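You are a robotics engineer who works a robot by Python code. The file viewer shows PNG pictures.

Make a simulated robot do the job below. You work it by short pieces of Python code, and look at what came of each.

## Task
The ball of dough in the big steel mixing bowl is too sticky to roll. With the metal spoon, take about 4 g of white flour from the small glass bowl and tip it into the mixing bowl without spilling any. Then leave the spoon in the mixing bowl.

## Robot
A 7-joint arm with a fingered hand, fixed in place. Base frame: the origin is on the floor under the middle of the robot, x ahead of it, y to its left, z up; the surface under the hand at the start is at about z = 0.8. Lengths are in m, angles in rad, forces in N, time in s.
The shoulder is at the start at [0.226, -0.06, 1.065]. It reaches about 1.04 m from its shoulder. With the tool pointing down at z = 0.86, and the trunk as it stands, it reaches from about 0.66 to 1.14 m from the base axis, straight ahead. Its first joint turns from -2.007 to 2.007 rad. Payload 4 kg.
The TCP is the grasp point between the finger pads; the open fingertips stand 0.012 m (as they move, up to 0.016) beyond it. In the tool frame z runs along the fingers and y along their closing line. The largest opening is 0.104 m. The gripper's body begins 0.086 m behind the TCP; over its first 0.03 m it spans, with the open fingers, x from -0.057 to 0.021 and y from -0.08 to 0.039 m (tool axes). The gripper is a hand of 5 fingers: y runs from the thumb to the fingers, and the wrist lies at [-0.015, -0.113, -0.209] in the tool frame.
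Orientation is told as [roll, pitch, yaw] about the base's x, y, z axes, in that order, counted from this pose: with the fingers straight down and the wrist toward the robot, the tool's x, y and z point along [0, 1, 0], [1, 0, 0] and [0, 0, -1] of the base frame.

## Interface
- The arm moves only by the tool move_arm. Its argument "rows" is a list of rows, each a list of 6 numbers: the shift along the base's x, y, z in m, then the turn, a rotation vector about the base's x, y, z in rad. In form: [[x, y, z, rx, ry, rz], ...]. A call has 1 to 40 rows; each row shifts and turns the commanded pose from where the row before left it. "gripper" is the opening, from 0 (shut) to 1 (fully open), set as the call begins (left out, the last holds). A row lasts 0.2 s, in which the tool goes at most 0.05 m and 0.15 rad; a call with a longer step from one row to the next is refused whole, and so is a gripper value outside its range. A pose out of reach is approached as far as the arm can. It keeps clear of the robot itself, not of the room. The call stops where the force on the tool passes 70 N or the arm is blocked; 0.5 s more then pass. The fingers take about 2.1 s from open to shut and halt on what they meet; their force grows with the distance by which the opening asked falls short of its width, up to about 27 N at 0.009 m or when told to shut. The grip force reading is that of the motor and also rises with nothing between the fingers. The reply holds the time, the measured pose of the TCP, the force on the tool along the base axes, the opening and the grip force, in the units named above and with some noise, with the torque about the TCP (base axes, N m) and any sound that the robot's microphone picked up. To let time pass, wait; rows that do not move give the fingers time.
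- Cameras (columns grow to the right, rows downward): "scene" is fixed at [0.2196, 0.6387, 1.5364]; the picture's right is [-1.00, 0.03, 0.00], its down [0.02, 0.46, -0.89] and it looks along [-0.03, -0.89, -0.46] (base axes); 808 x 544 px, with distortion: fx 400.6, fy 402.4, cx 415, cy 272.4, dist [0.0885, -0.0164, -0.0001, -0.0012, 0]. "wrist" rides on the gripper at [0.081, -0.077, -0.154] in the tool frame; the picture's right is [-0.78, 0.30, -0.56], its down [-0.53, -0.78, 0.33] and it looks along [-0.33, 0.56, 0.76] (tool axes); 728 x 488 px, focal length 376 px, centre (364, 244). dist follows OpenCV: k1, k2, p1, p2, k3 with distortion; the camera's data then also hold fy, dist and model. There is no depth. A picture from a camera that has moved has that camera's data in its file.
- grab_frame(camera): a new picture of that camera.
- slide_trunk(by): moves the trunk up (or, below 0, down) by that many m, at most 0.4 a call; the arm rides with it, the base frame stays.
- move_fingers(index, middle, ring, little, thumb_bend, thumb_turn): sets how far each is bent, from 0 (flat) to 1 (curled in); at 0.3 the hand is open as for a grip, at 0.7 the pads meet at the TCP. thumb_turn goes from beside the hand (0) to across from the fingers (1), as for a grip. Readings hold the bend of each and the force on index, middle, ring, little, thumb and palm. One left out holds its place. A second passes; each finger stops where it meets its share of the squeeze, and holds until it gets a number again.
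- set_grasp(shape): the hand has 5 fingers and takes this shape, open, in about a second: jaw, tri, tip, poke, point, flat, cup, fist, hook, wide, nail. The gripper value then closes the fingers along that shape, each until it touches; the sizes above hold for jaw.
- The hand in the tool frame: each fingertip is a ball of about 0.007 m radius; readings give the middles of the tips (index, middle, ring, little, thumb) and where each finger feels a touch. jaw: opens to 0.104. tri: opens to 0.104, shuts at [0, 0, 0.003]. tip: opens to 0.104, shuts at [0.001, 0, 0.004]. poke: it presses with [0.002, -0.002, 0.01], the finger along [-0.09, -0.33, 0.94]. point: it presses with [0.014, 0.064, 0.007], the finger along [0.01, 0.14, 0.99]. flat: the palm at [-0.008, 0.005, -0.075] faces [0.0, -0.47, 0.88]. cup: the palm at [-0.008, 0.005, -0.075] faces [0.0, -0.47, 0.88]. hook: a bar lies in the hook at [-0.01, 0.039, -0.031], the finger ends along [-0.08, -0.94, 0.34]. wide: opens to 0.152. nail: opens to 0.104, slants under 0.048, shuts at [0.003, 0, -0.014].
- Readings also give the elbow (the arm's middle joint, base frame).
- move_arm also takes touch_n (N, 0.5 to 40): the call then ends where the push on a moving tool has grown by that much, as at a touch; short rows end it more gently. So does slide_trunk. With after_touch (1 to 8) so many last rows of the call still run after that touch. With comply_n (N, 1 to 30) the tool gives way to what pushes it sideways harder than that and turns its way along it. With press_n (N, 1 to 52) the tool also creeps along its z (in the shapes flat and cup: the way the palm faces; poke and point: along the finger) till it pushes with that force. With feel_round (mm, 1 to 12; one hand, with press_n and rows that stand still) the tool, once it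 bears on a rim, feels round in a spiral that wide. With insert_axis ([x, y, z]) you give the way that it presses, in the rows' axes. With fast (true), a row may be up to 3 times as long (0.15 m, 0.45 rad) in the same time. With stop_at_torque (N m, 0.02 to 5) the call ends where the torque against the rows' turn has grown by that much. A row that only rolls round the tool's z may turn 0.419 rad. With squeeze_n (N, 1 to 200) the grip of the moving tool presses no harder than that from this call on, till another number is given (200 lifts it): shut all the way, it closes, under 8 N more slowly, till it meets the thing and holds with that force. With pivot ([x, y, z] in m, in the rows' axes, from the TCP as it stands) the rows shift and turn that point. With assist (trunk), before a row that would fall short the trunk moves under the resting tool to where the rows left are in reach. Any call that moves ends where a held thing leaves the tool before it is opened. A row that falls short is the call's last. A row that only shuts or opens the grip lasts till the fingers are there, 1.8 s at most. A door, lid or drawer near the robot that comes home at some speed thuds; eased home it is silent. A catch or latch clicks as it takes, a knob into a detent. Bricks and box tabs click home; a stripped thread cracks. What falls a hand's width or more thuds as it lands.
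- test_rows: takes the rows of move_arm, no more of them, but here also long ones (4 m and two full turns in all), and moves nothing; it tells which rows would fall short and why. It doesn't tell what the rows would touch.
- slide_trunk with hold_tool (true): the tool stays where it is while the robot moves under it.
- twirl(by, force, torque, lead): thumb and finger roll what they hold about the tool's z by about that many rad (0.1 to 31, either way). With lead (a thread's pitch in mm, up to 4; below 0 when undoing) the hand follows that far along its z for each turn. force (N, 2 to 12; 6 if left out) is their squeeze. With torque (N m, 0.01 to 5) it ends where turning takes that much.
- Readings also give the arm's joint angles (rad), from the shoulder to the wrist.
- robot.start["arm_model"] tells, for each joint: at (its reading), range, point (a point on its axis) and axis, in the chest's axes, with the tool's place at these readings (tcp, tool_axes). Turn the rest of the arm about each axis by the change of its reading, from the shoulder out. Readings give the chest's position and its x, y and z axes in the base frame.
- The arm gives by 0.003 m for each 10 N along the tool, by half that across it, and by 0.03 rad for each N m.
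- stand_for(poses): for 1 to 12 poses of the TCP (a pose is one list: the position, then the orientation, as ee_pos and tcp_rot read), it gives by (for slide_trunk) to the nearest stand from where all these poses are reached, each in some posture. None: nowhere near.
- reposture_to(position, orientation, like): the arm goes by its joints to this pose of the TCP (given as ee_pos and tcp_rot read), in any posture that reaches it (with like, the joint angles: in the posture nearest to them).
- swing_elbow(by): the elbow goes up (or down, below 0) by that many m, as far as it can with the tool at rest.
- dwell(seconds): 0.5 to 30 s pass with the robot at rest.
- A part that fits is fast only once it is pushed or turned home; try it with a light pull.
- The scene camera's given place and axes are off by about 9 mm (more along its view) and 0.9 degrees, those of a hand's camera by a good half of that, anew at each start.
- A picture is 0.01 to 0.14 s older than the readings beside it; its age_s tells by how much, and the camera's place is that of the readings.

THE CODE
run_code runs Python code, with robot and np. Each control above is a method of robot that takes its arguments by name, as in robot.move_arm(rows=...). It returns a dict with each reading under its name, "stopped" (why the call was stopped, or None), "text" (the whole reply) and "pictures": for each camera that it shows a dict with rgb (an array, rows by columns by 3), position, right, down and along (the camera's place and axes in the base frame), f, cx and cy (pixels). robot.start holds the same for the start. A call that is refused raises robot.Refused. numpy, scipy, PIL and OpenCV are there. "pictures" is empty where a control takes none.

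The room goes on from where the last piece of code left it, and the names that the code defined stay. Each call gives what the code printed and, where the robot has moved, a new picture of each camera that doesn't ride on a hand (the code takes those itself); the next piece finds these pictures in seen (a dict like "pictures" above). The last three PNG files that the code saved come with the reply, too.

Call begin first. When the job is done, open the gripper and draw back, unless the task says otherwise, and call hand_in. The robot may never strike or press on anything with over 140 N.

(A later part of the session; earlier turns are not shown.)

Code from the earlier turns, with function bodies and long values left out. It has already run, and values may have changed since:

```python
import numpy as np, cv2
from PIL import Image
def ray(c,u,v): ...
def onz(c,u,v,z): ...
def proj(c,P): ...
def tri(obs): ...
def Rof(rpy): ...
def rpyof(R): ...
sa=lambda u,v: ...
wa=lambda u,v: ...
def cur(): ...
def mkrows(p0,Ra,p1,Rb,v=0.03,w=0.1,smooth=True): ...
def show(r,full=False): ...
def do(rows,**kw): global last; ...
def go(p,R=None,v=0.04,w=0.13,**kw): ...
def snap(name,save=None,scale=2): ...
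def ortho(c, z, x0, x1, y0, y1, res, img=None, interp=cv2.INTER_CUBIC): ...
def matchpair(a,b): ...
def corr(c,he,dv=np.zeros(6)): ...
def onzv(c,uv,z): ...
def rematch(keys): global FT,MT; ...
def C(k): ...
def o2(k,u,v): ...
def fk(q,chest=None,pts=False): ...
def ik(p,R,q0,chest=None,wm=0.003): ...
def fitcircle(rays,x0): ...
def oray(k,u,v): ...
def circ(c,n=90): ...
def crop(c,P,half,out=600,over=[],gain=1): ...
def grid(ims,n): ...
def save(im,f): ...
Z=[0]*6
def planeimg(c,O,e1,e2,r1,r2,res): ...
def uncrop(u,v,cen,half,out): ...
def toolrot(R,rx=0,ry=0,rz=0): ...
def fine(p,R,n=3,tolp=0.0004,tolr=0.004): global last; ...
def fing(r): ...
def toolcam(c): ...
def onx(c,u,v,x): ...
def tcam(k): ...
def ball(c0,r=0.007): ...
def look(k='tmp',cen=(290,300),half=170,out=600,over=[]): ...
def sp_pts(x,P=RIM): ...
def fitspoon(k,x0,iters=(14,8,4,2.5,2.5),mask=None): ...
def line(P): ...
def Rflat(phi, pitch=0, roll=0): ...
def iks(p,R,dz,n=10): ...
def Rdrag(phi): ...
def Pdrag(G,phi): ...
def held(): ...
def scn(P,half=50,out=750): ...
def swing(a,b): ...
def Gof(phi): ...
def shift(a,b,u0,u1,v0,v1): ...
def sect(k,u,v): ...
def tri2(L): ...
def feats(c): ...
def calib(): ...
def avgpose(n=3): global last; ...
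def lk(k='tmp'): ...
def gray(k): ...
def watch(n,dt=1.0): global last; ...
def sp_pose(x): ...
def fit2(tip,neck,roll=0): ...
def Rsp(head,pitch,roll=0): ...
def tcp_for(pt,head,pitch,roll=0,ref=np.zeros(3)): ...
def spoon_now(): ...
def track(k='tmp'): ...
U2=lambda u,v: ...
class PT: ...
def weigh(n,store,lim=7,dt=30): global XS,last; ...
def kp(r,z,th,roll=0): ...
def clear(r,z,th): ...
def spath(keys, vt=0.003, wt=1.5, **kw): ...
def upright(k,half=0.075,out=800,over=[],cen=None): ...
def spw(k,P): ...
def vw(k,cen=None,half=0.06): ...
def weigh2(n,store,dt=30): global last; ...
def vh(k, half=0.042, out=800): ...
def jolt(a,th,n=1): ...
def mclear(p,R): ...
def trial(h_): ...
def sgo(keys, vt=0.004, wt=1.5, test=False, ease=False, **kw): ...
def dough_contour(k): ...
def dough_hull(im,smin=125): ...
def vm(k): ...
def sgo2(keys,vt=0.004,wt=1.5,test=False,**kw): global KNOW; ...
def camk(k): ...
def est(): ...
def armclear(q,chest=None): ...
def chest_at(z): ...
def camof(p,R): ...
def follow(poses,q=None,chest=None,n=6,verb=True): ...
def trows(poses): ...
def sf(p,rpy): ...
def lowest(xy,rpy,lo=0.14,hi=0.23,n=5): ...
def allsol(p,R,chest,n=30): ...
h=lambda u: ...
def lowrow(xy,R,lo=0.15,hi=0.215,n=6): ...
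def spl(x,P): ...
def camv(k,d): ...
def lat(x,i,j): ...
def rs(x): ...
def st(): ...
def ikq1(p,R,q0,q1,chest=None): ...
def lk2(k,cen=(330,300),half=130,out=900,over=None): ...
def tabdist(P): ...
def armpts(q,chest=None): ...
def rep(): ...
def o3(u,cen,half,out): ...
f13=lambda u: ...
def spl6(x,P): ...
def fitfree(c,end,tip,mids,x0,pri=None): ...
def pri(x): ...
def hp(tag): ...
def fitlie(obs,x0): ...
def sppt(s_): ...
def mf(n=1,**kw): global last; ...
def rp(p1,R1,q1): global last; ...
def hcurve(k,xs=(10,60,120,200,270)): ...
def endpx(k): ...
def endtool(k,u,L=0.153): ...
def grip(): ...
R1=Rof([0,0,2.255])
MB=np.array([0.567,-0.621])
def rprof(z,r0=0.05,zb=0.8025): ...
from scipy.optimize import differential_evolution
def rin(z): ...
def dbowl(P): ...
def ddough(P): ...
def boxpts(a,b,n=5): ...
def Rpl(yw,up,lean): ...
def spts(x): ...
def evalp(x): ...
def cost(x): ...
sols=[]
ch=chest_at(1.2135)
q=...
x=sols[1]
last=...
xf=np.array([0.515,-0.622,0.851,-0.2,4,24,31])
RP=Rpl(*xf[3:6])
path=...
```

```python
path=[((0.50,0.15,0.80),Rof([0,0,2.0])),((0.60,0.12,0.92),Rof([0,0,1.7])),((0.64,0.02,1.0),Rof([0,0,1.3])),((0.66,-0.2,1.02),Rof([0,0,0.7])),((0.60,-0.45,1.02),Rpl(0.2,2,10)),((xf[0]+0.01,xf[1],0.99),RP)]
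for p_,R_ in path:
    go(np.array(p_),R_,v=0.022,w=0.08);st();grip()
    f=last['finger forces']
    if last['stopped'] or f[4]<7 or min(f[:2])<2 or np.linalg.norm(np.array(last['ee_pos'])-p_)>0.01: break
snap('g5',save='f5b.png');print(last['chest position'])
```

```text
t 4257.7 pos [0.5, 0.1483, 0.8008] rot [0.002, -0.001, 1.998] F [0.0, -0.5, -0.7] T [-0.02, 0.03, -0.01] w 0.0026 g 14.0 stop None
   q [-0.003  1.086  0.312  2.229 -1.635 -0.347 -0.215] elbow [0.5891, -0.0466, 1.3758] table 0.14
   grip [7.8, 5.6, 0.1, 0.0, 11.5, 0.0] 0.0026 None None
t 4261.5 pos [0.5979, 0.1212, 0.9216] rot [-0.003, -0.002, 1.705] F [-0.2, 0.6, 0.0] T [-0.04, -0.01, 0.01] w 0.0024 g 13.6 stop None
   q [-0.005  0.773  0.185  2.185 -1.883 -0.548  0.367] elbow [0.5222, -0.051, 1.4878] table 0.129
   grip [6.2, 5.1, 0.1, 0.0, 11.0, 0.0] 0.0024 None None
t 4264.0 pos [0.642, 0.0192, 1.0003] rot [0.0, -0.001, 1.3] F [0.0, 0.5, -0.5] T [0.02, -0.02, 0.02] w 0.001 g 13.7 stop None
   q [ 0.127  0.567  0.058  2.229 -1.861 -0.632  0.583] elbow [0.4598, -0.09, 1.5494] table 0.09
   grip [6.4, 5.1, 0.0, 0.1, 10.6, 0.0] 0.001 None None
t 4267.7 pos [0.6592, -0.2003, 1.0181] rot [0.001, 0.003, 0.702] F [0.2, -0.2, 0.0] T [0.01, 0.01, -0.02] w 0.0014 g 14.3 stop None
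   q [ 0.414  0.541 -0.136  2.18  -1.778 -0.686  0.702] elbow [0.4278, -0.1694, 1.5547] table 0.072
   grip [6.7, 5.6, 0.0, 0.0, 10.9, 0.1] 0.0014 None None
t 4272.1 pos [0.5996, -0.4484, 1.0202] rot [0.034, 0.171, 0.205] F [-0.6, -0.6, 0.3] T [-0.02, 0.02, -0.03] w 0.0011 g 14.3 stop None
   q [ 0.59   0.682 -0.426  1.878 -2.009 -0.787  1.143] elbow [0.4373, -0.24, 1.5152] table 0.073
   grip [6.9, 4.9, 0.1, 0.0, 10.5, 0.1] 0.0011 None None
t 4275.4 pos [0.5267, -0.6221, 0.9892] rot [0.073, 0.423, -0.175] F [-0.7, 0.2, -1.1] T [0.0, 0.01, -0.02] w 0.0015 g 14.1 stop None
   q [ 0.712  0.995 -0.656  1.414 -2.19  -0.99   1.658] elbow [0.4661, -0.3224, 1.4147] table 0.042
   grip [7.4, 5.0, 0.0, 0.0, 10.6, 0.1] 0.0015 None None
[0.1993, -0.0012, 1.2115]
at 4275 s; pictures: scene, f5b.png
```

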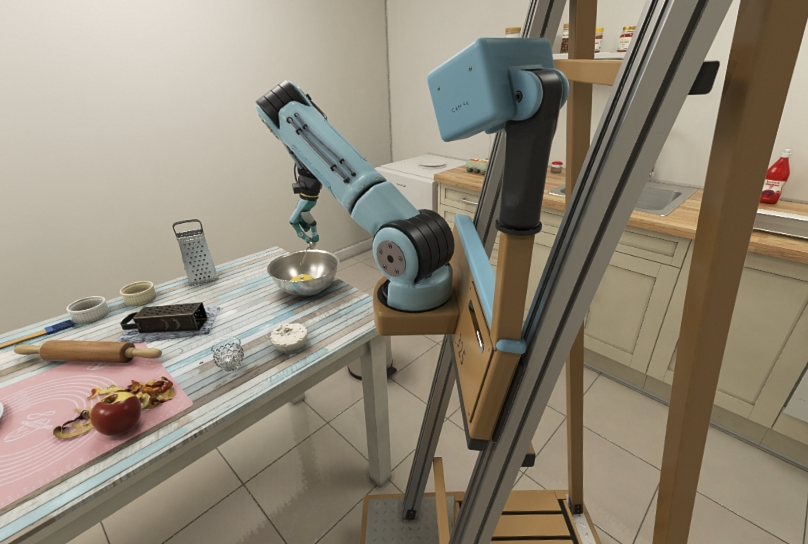

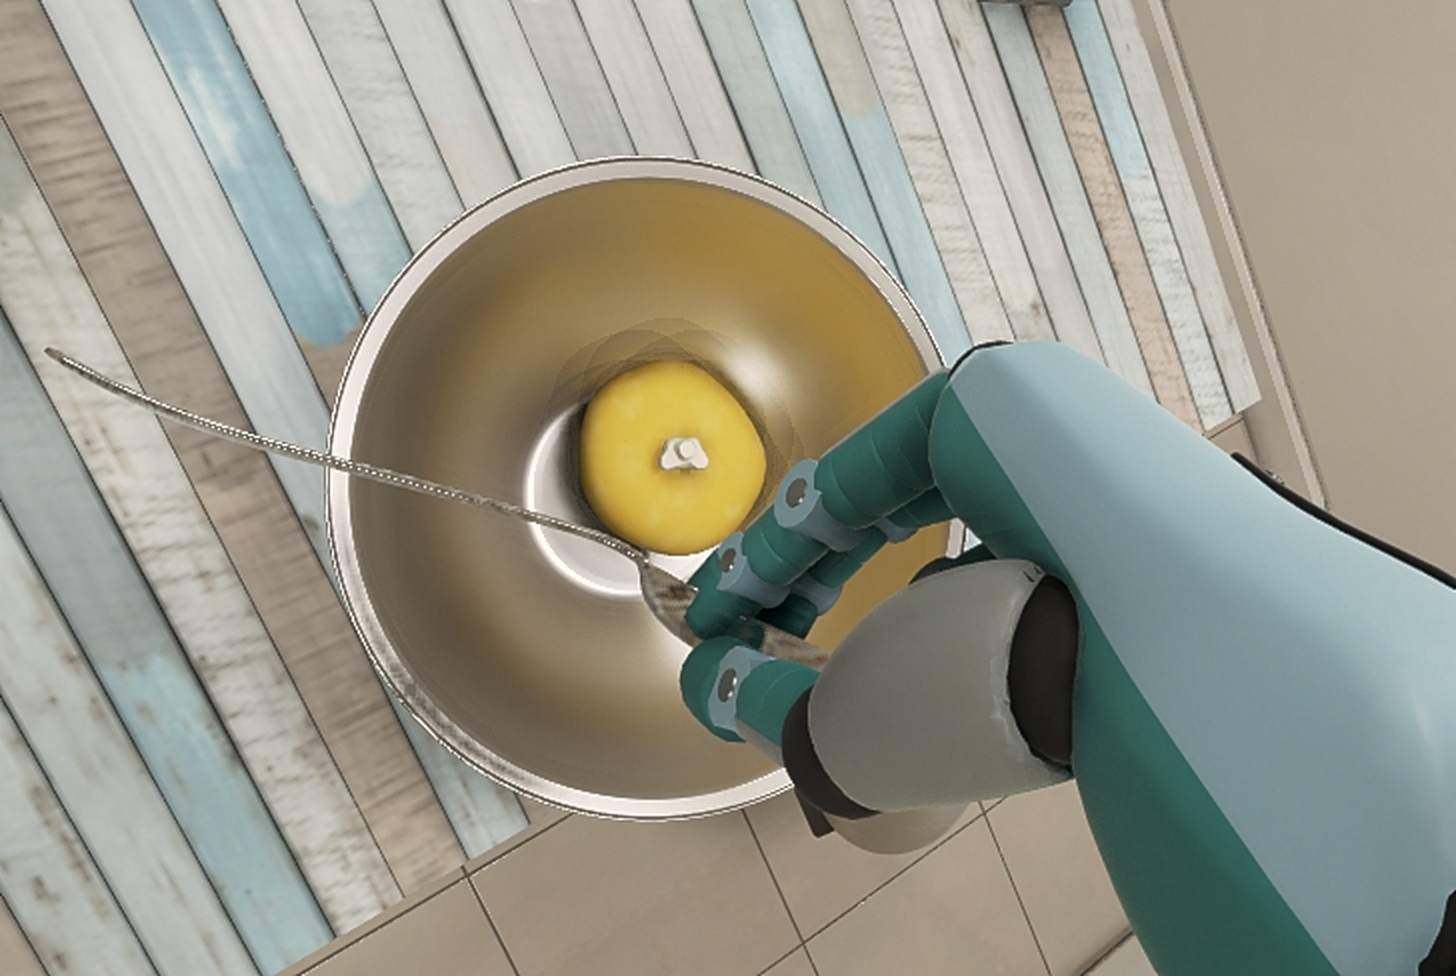

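```python
print(endtool('g5',np.array([24,176])))
go(np.array([xf[0]+0.002,xf[1],0.93]),RP,v=0.012);grip()
ims=[]
def lk3(k):
    c=snap(k);ims.append(np.array(Image.fromarray(c['rgb'][60:460,0:560]).resize((840,600),Image.LANCZOS)))
lk3('g6')
go(np.array([xf[0]+0.002,xf[1],0.905]),RP,v=0.004,touch_n=2.5);grip();lk3('g7')
Image.fromarray(np.hstack(ims)).save('f5.png')
```

```text
[array([ 0.1505, -0.0114,  0.0282]), array([ 0.102 , -0.0553, -0.0967])]
t 4277.4 pos [0.5161, -0.6219, 0.9323] rot [0.075, 0.415, -0.163] F [0.3, 0.4, -1.7] T [-0.06, -0.03, 0.03] w 0.0016 g 13.8 stop None
   grip [7.5, 4.9, 0.0, 0.1, 10.6, 0.0] 0.0016 None None
t 4280.1 pos [0.5154, -0.6224, 0.9056] rot [0.076, 0.416, -0.173] F [0.7, -0.4, 0.4] T [0.01, -0.03, -0.01] w 0.0019 g 14.3 stop None
   grip [7.0, 5.0, 0.0, 0.0, 11.0, 0.1] 0.0019 None None
at 4280 s; pictures: scene, f5.png
```

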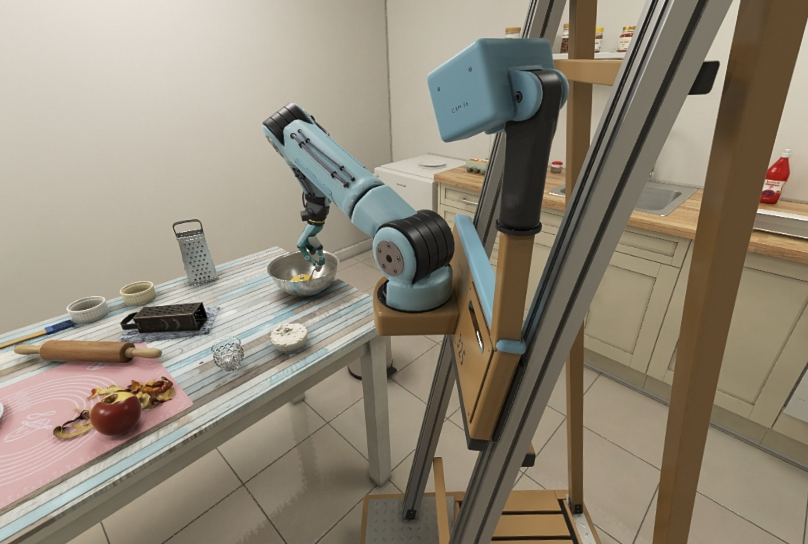

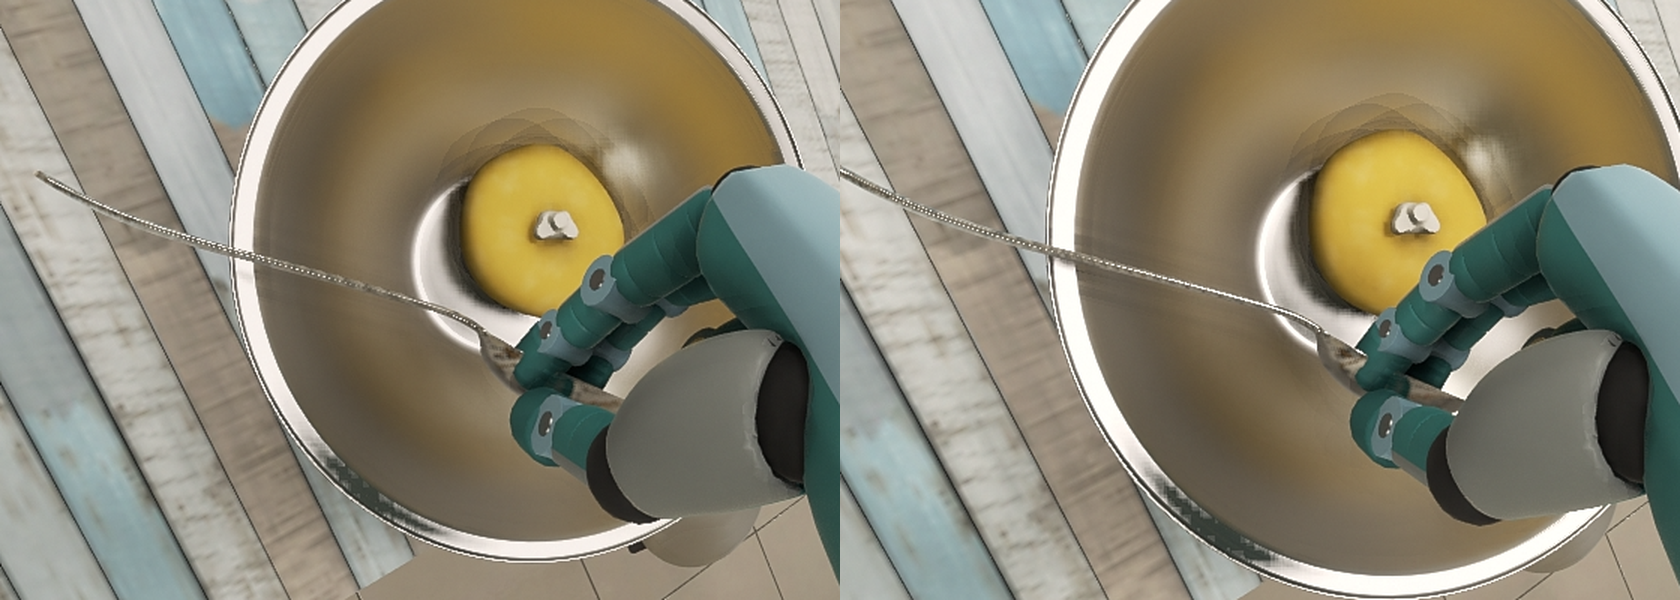

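```python
ims=[]
do([Z]*2,squeeze_n=8,gripper=0.0);grip()
for z in (0.89,0.875):
    go(np.array([xf[0]+0.001,xf[1],z]),RP,v=0.004,touch_n=3);grip();lk3('g8')
    if last['stopped']: break
do([Z]*4);print(last['mean force'],last['wrist_torque'],last['touch'])
Image.fromarray(np.hstack(ims)).save('f5.png')
Image.fromarray(scn([*MB,0.88],60,720)).save('f6.png')
```

```text
grip [3.8, 3.0, 0.0, 0.0, 6.0, 0.1] 0.0025 None None
t 4282.6 pos [0.5169, -0.6227, 0.8895] rot [0.076, 0.416, -0.173] F [0.2, -0.6, 1.1] T [0.04, -0.02, -0.03] w 0.0015 g 8.0 stop None
   grip [3.4, 3.5, 0.0, 0.1, 5.8, 0.1] 0.0015 None None
t 4284.2 pos [0.5159, -0.6218, 0.875] rot [0.082, 0.423, -0.164] F [0.0, -0.4, 1.4] T [0.07, -0.01, 0.0] w 0.002 g 8.2 stop None
   grip [3.3, 4.2, 0.1, 0.1, 6.5, 0.1] 0.002 None None
[-0.01, 0.06, 0.38] [0.07, -0.01, 0.04] [[0.008, -0.0015, 0.0053], [-0.0108, 0.002, 0.0044], None, None, [0.0013, -0.0055, 0.0024]]
at 4285 s; pictures: scene, f5.png, f6.png
```

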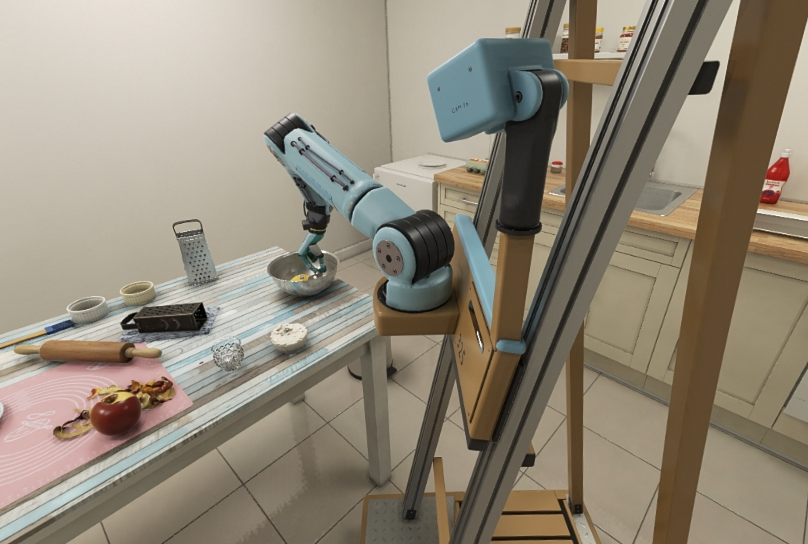

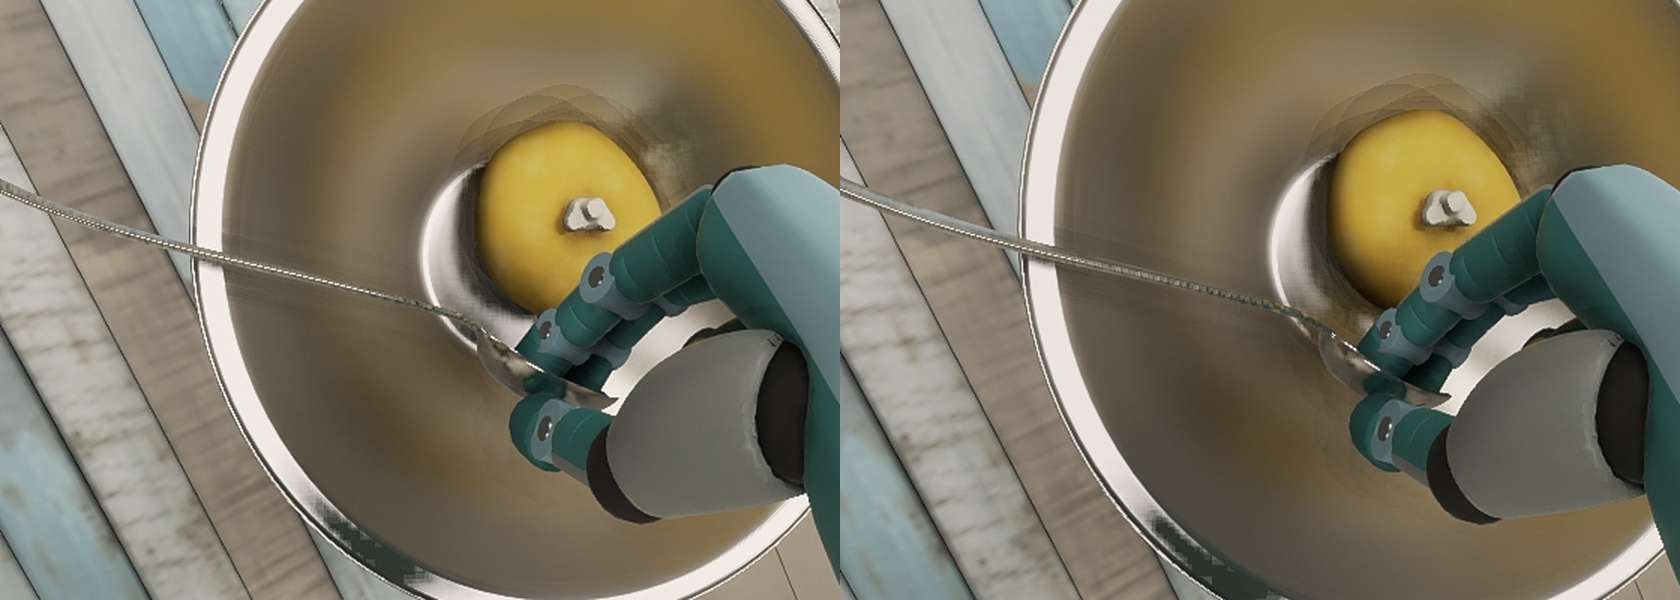

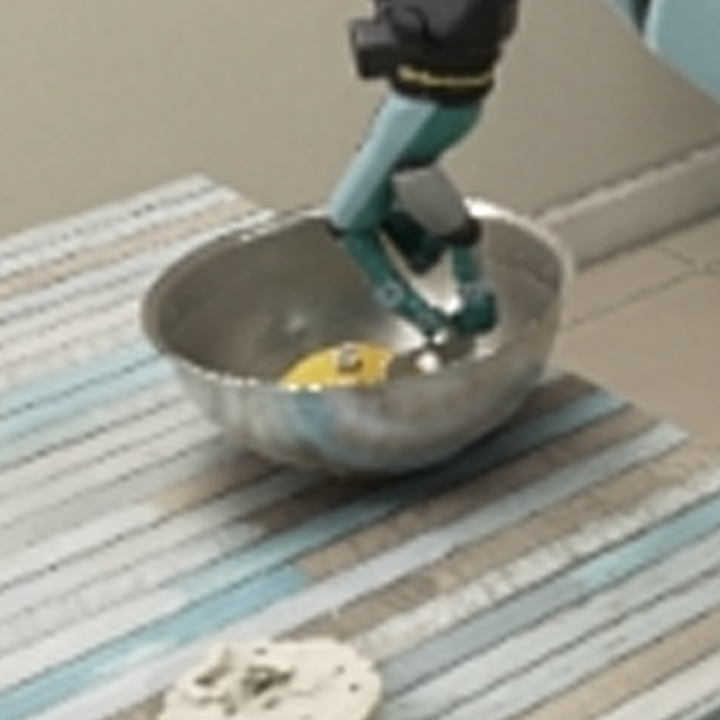

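```python
ims=[]
for y,z in ((-0.626,0.862),(-0.628,0.850)):
    go(np.array([0.516,y,z]),RP,v=0.003,touch_n=2.5);grip();lk3('g9')
    if last['stopped']: break
do([Z]*4);print(last['mean force'],last['wrist_torque'],last['touch'])
Image.fromarray(np.hstack(ims)).save('f5.png')
Image.fromarray(scn([*MB,0.88],60,720)).save('f6.png')
```

```text
t 4287.2 pos [0.5162, -0.6241, 0.8613] rot [0.078, 0.417, -0.167] F [0.4, -0.3, -0.2] T [0.08, -0.03, 0.03] w 0.0018 g 8.0 stop None
   grip [3.7, 4.4, 0.1, 0.0, 6.5, 0.1] 0.0018 None None
t 4289.0 pos [0.5158, -0.6298, 0.8506] rot [0.078, 0.417, -0.167] F [-0.2, -0.4, 0.9] T [0.13, 0.0, -0.01] w 0.0026 g 8.4 stop None
   grip [3.9, 4.3, 0.0, 0.0, 6.5, 0.0] 0.0026 None None
[0.1, -0.36, -0.21] [0.1, -0.01, 0.02] [[0.0094, -0.0002, 0.0053], [-0.011, 0.0013, 0.0029], None, None, [0.0021, -0.0055, 0.0031]]
at 4290 s; pictures: scene, f5.png, f6.png
```

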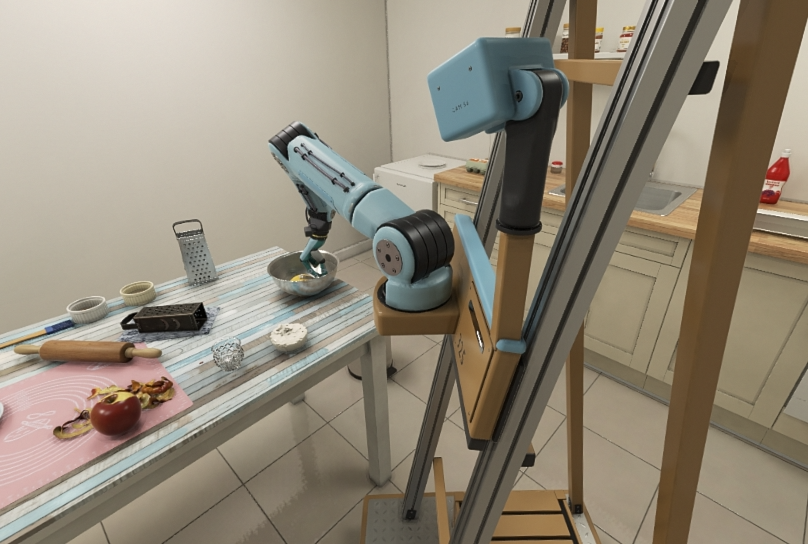

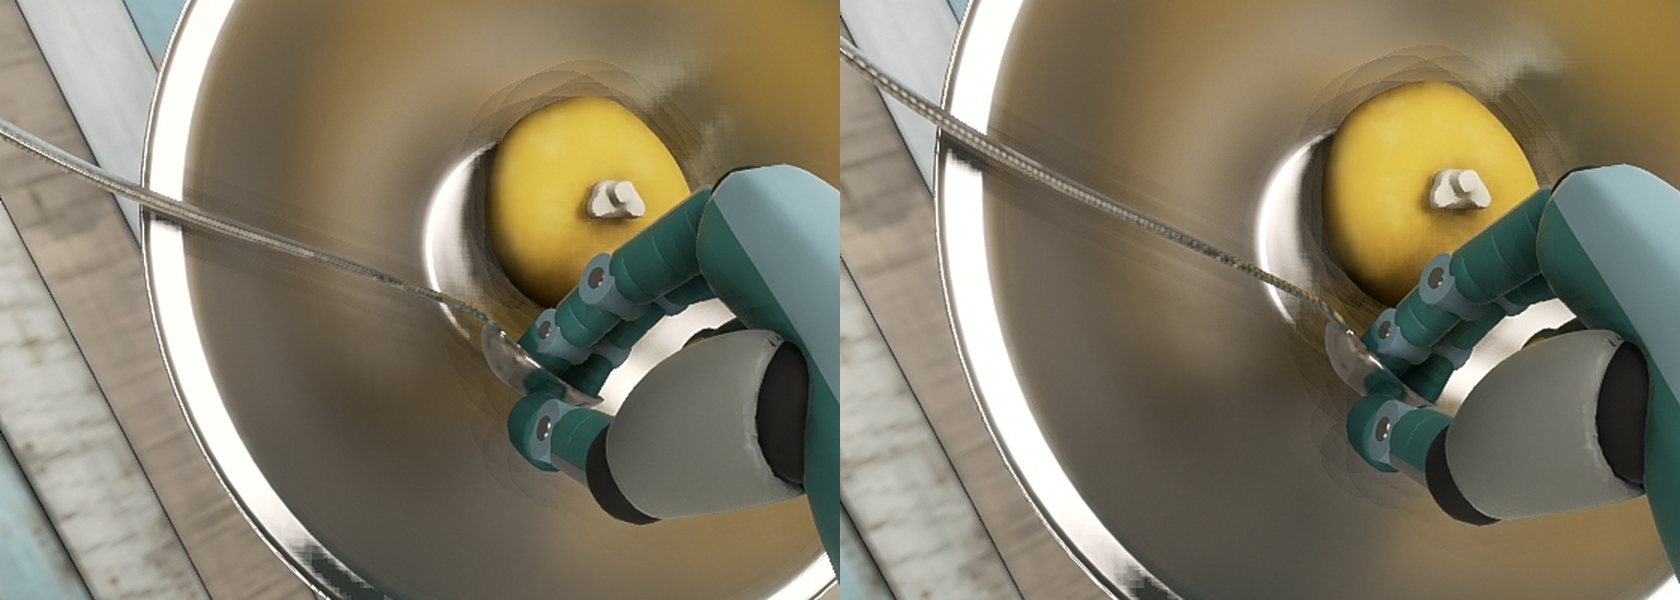

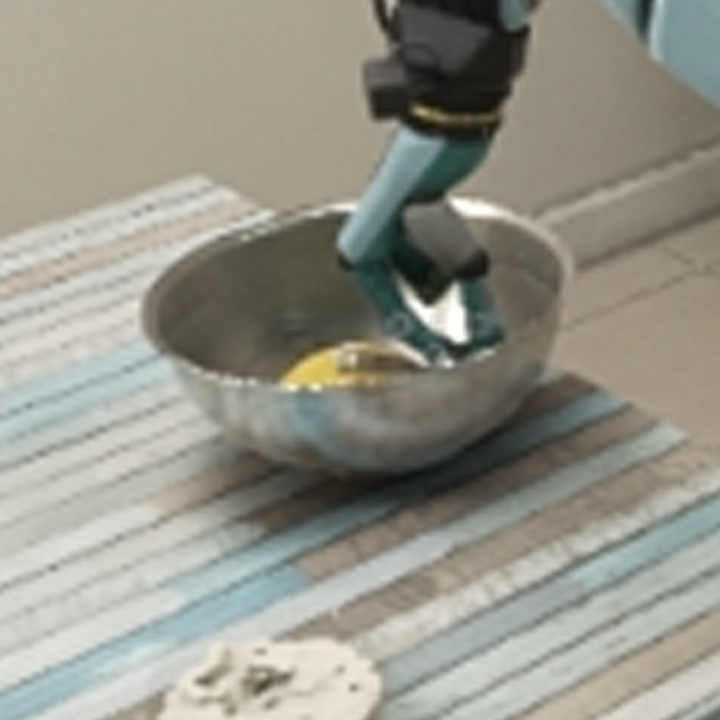

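```python
ims=[]
do([Z]*3,squeeze_n=3,gripper=0.0);grip()
for g in (0.10,0.24):
    do([Z]*5,gripper=g);grip();print(last['text'].split('\n')[-1]);lk3('h0')
print(last['mean force'],last['touch'])
Image.fromarray(np.hstack(ims)).save('f5.png')
Image.fromarray(scn([*MB,0.88],60,720)).save('f6.png')
```

```text
grip [1.6, 1.4, 0.0, 0.1, 2.5, 0.1] 0.0028 None None
   grip [0.1, 0.1, 0.1, 0.0, 0.0, 0.1] 0.0121 None None
stops so far: 1
   grip [0.0, 0.0, 0.1, 0.0, 0.0, 0.0] 0.0258 None None
stops so far: 1
Traceback (most recent call last):
  File "code195", line 5, in <module>
    print(last['mean force'],last['touch'])
                             ~~~~^^^^^^^^^
KeyError: 'touch'
at 4296 s; pictures: scene
```

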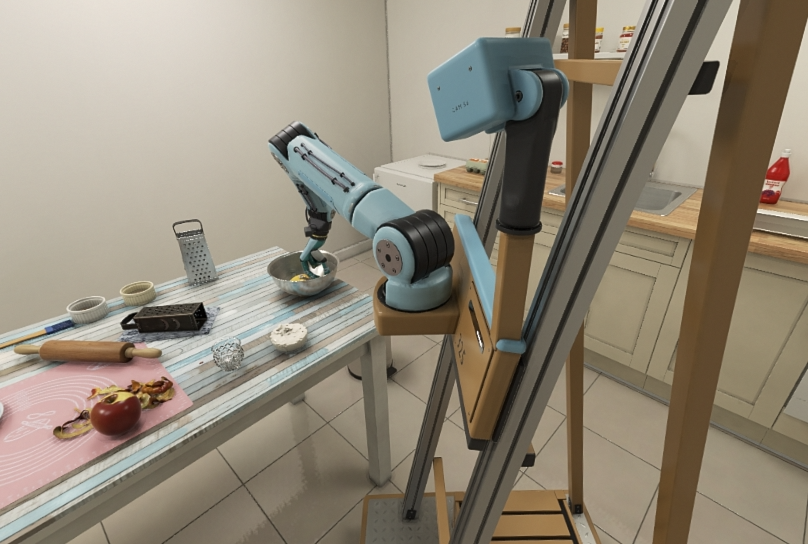

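```python
print(last['text'])
Image.fromarray(np.hstack(ims)).save('f5.png')
snap('h1',save='f6.png');
```

```text
time: 4295.7
ee_pos: [0.5157, -0.6297, 0.8504]
tcp_rot: [0.075, 0.416, -0.166]
contact_force: [1.1, 0.2, 1.0]
mean force: [-0.36, 0.0, 0.01]
wrist_torque: [0.04, 0.02, -0.01]
grip_width: 0.0258
grasp_force: 0.1
shape: tri
bend: [0.6, 0.61, 0.95, 0.96, 0.61, 1.0]
finger forces: [0.0, 0.0, 0.1, 0.0, 0.0, 0.0]
fingertips: [[0.0089, 0.0198, 0.0043], [-0.0083, 0.0189, 0.0041], [-0.0247, -0.0071, -0.055], [-0.0363, -0.0079, -0.0625], [0.0001, -0.0195, 0.0036]]
joint angles: [0.799, 1.206, -0.545, 1.358, -2.066, -0.84, 1.529]
elbow: [0.4678, -0.3653, 1.3327]
joints allow a turn about the tool's z of: [1.222, -1.222]
trunk travel left (down, up): [-0.748, 0.162]
chest position: [0.1993, -0.0012, 1.2117]
chest axes: [[1.0, 0.0, -0.0008], [0.0, 1.0, 0.0013], [0.0008, -0.0013, 1.0]]
stops so far: 1
at 4296 s; pictures: f5.png, f6.png
```

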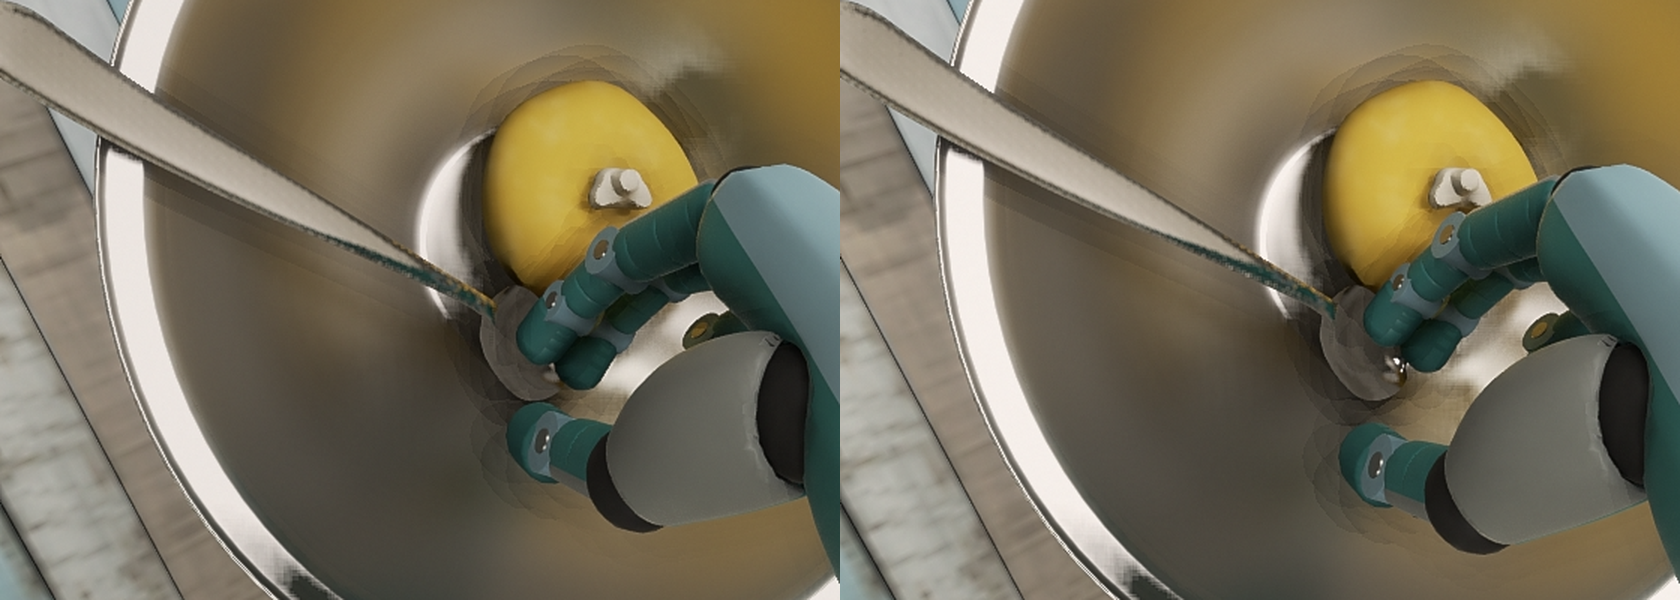

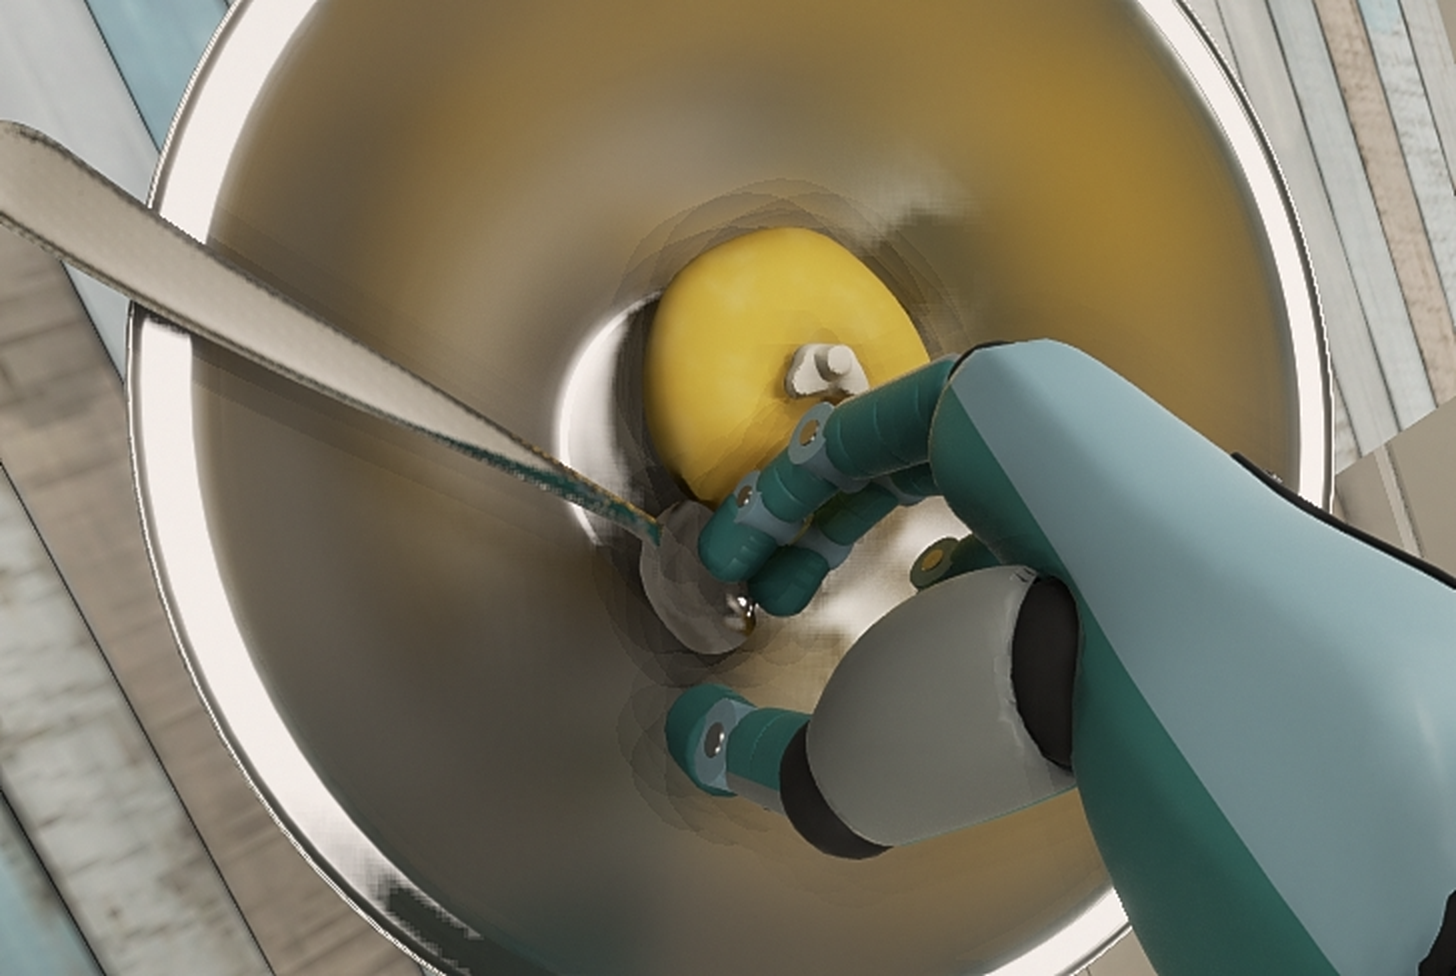

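```python
go(np.array([0.516,-0.63,0.88]),RP,v=0.005,touch_n=3);grip()
if not last['stopped']:
    go(np.array([0.518,-0.63,1.0]),RP,v=0.02);st()
    do([Z]*5,gripper=1.0)
    snap('h2',save='f5.png')
    Image.fromarray(scn([*MB,0.88],60,720)).save('f6.png')
```

```text
t 4297.9 pos [0.5149, -0.6297, 0.8789] rot [0.076, 0.423, -0.176] F [0.8, 1.0, -1.2] T [-0.03, 0.01, -0.01] w 0.0258 g 0.1 stop None
   grip [0.1, 0.0, 0.0, 0.0, 0.0, 0.1] 0.0258 None None
t 4300.7 pos [0.5183, -0.6296, 0.9998] rot [0.077, 0.417, -0.167] F [0.4, 0.0, 0.1] T [0.0, -0.01, 0.0] w 0.0258 g 0.1 stop None
   q [ 0.728  0.991 -0.667  1.398 -2.189 -1.018  1.646] elbow [0.4578, -0.3241, 1.4166] table 0.054
at 4310 s; pictures: scene, f5.png, f6.png
```

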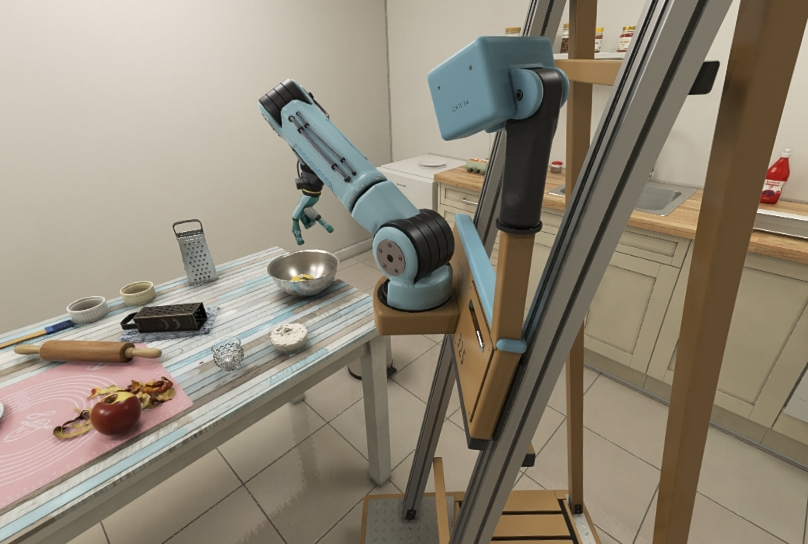

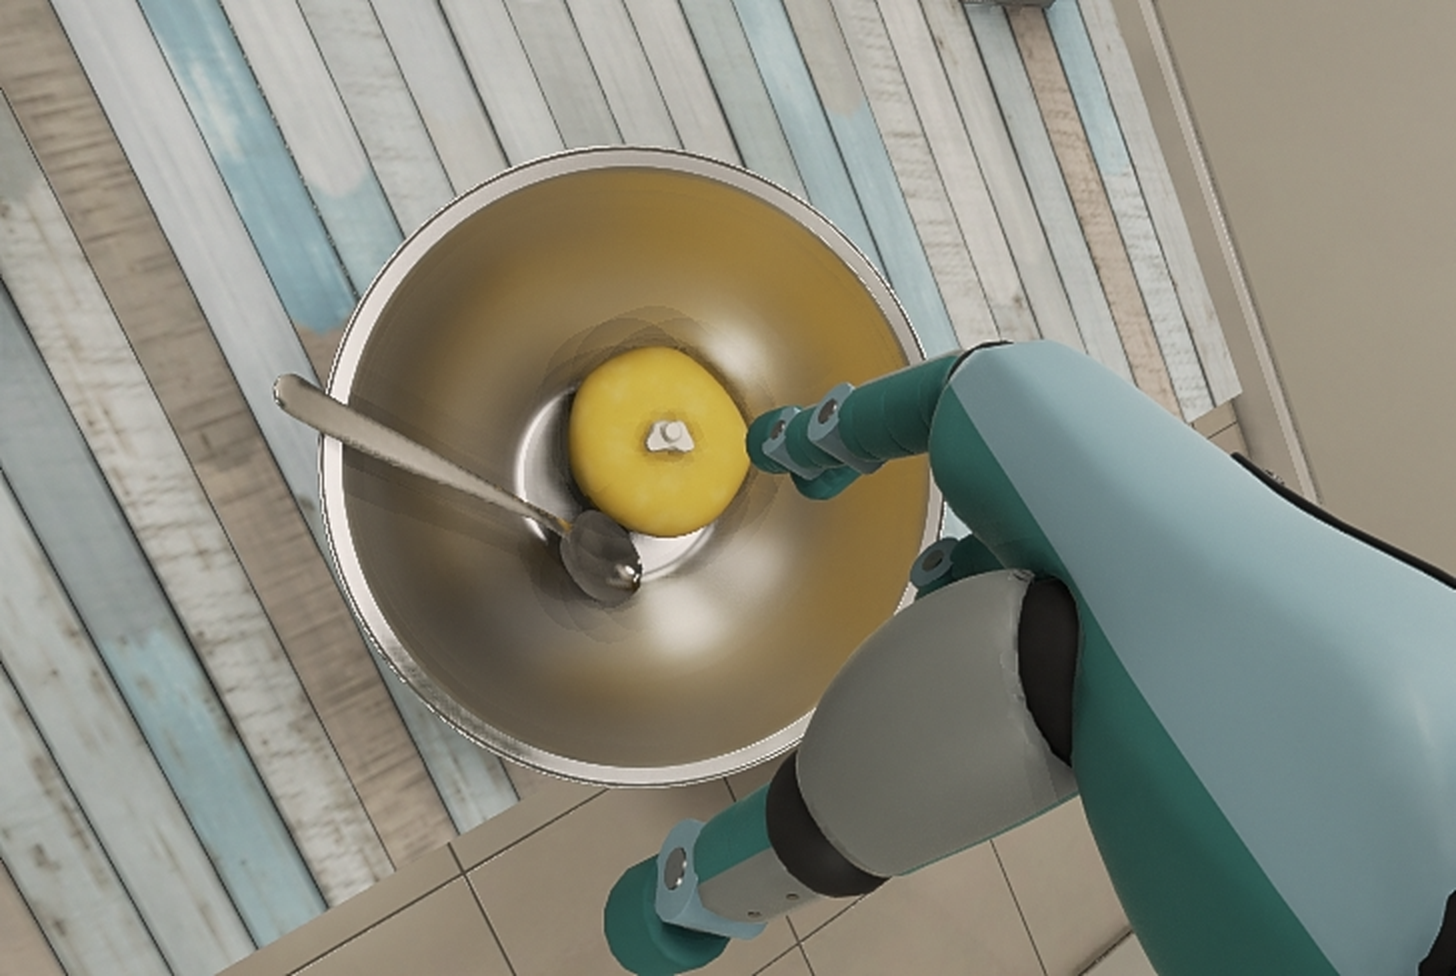

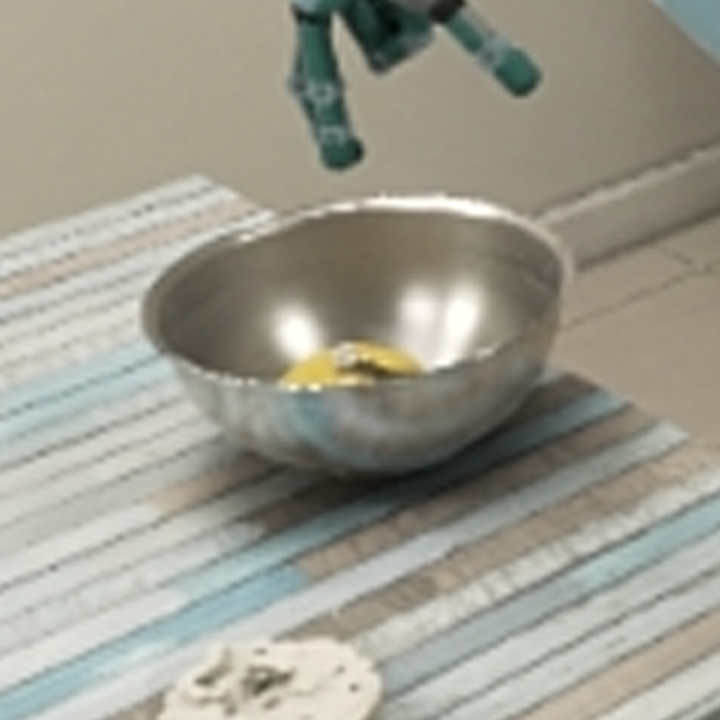

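```python
a=C('h2')['rgb'].copy();last=robot.dwell(seconds=20);b=snap('h3')['rgb']
d=np.abs(cv2.GaussianBlur(a,(0,0),1.5).astype(int)-cv2.GaussianBlur(b,(0,0),1.5).astype(int)).max(2);print('change',d[170:310,120:340].max(),last.get('sound'))
path=[((0.56,-0.48,1.08),Rpl(0,0,10)),((0.60,-0.33,1.10),Rof([0,0,0.0]))]
follow(path);trows(path)
for p_,R_ in path: go(np.array(p_),R_,v=0.025,w=0.08)
st();snap('h4',save='f5.png')
s0=robot.start['pictures']['scene']['rgb'];s1=robot.grab_frame(camera='scene')['pictures']['scene']['rgb']
cr=lambda s:np.array(Image.fromarray(s[200:470,0:420]).resize((1260,810),Image.LANCZOS))
Image.fromarray(np.vstack([cr(s0),cr(s1)])).save('f6.png')
```

```text
change 12 None
[ 0.56 -0.48  1.08] q [ 0.56  0.58 -0.56  1.91 -2.03 -0.79  1.29] err 0.0 margin 0.65 table 0.067 elbow [ 0.41 -0.22  1.55]
[ 0.6  -0.33  1.1 ] q [ 0.41  0.34 -0.43  2.26 -1.65 -0.58  1.04] err 0.0 margin 0.3 table 0.133 elbow [ 0.35 -0.15  1.6 ]
every row is in reach
t 4338.7 pos [0.5598, -0.4801, 1.0806] rot [-0.005, 0.172, -0.001] F [0.3, 0.1, 0.5] T [0.01, -0.01, 0.01] w 0.0978 g 0.1 stop None
t 4341.6 pos [0.6, -0.3296, 1.1018] rot [0.002, -0.001, -0.005] F [0.0, 0.0, 0.2] T [0.03, -0.03, 0.0] w 0.0978 g 0.1 stop None
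   q [ 0.433  0.326 -0.398  2.262 -1.674 -0.564  1.065] elbow [0.3469, -0.1468, 1.6042] table 0.154
at 4344 s; pictures: scene, f5.png, f6.png
```

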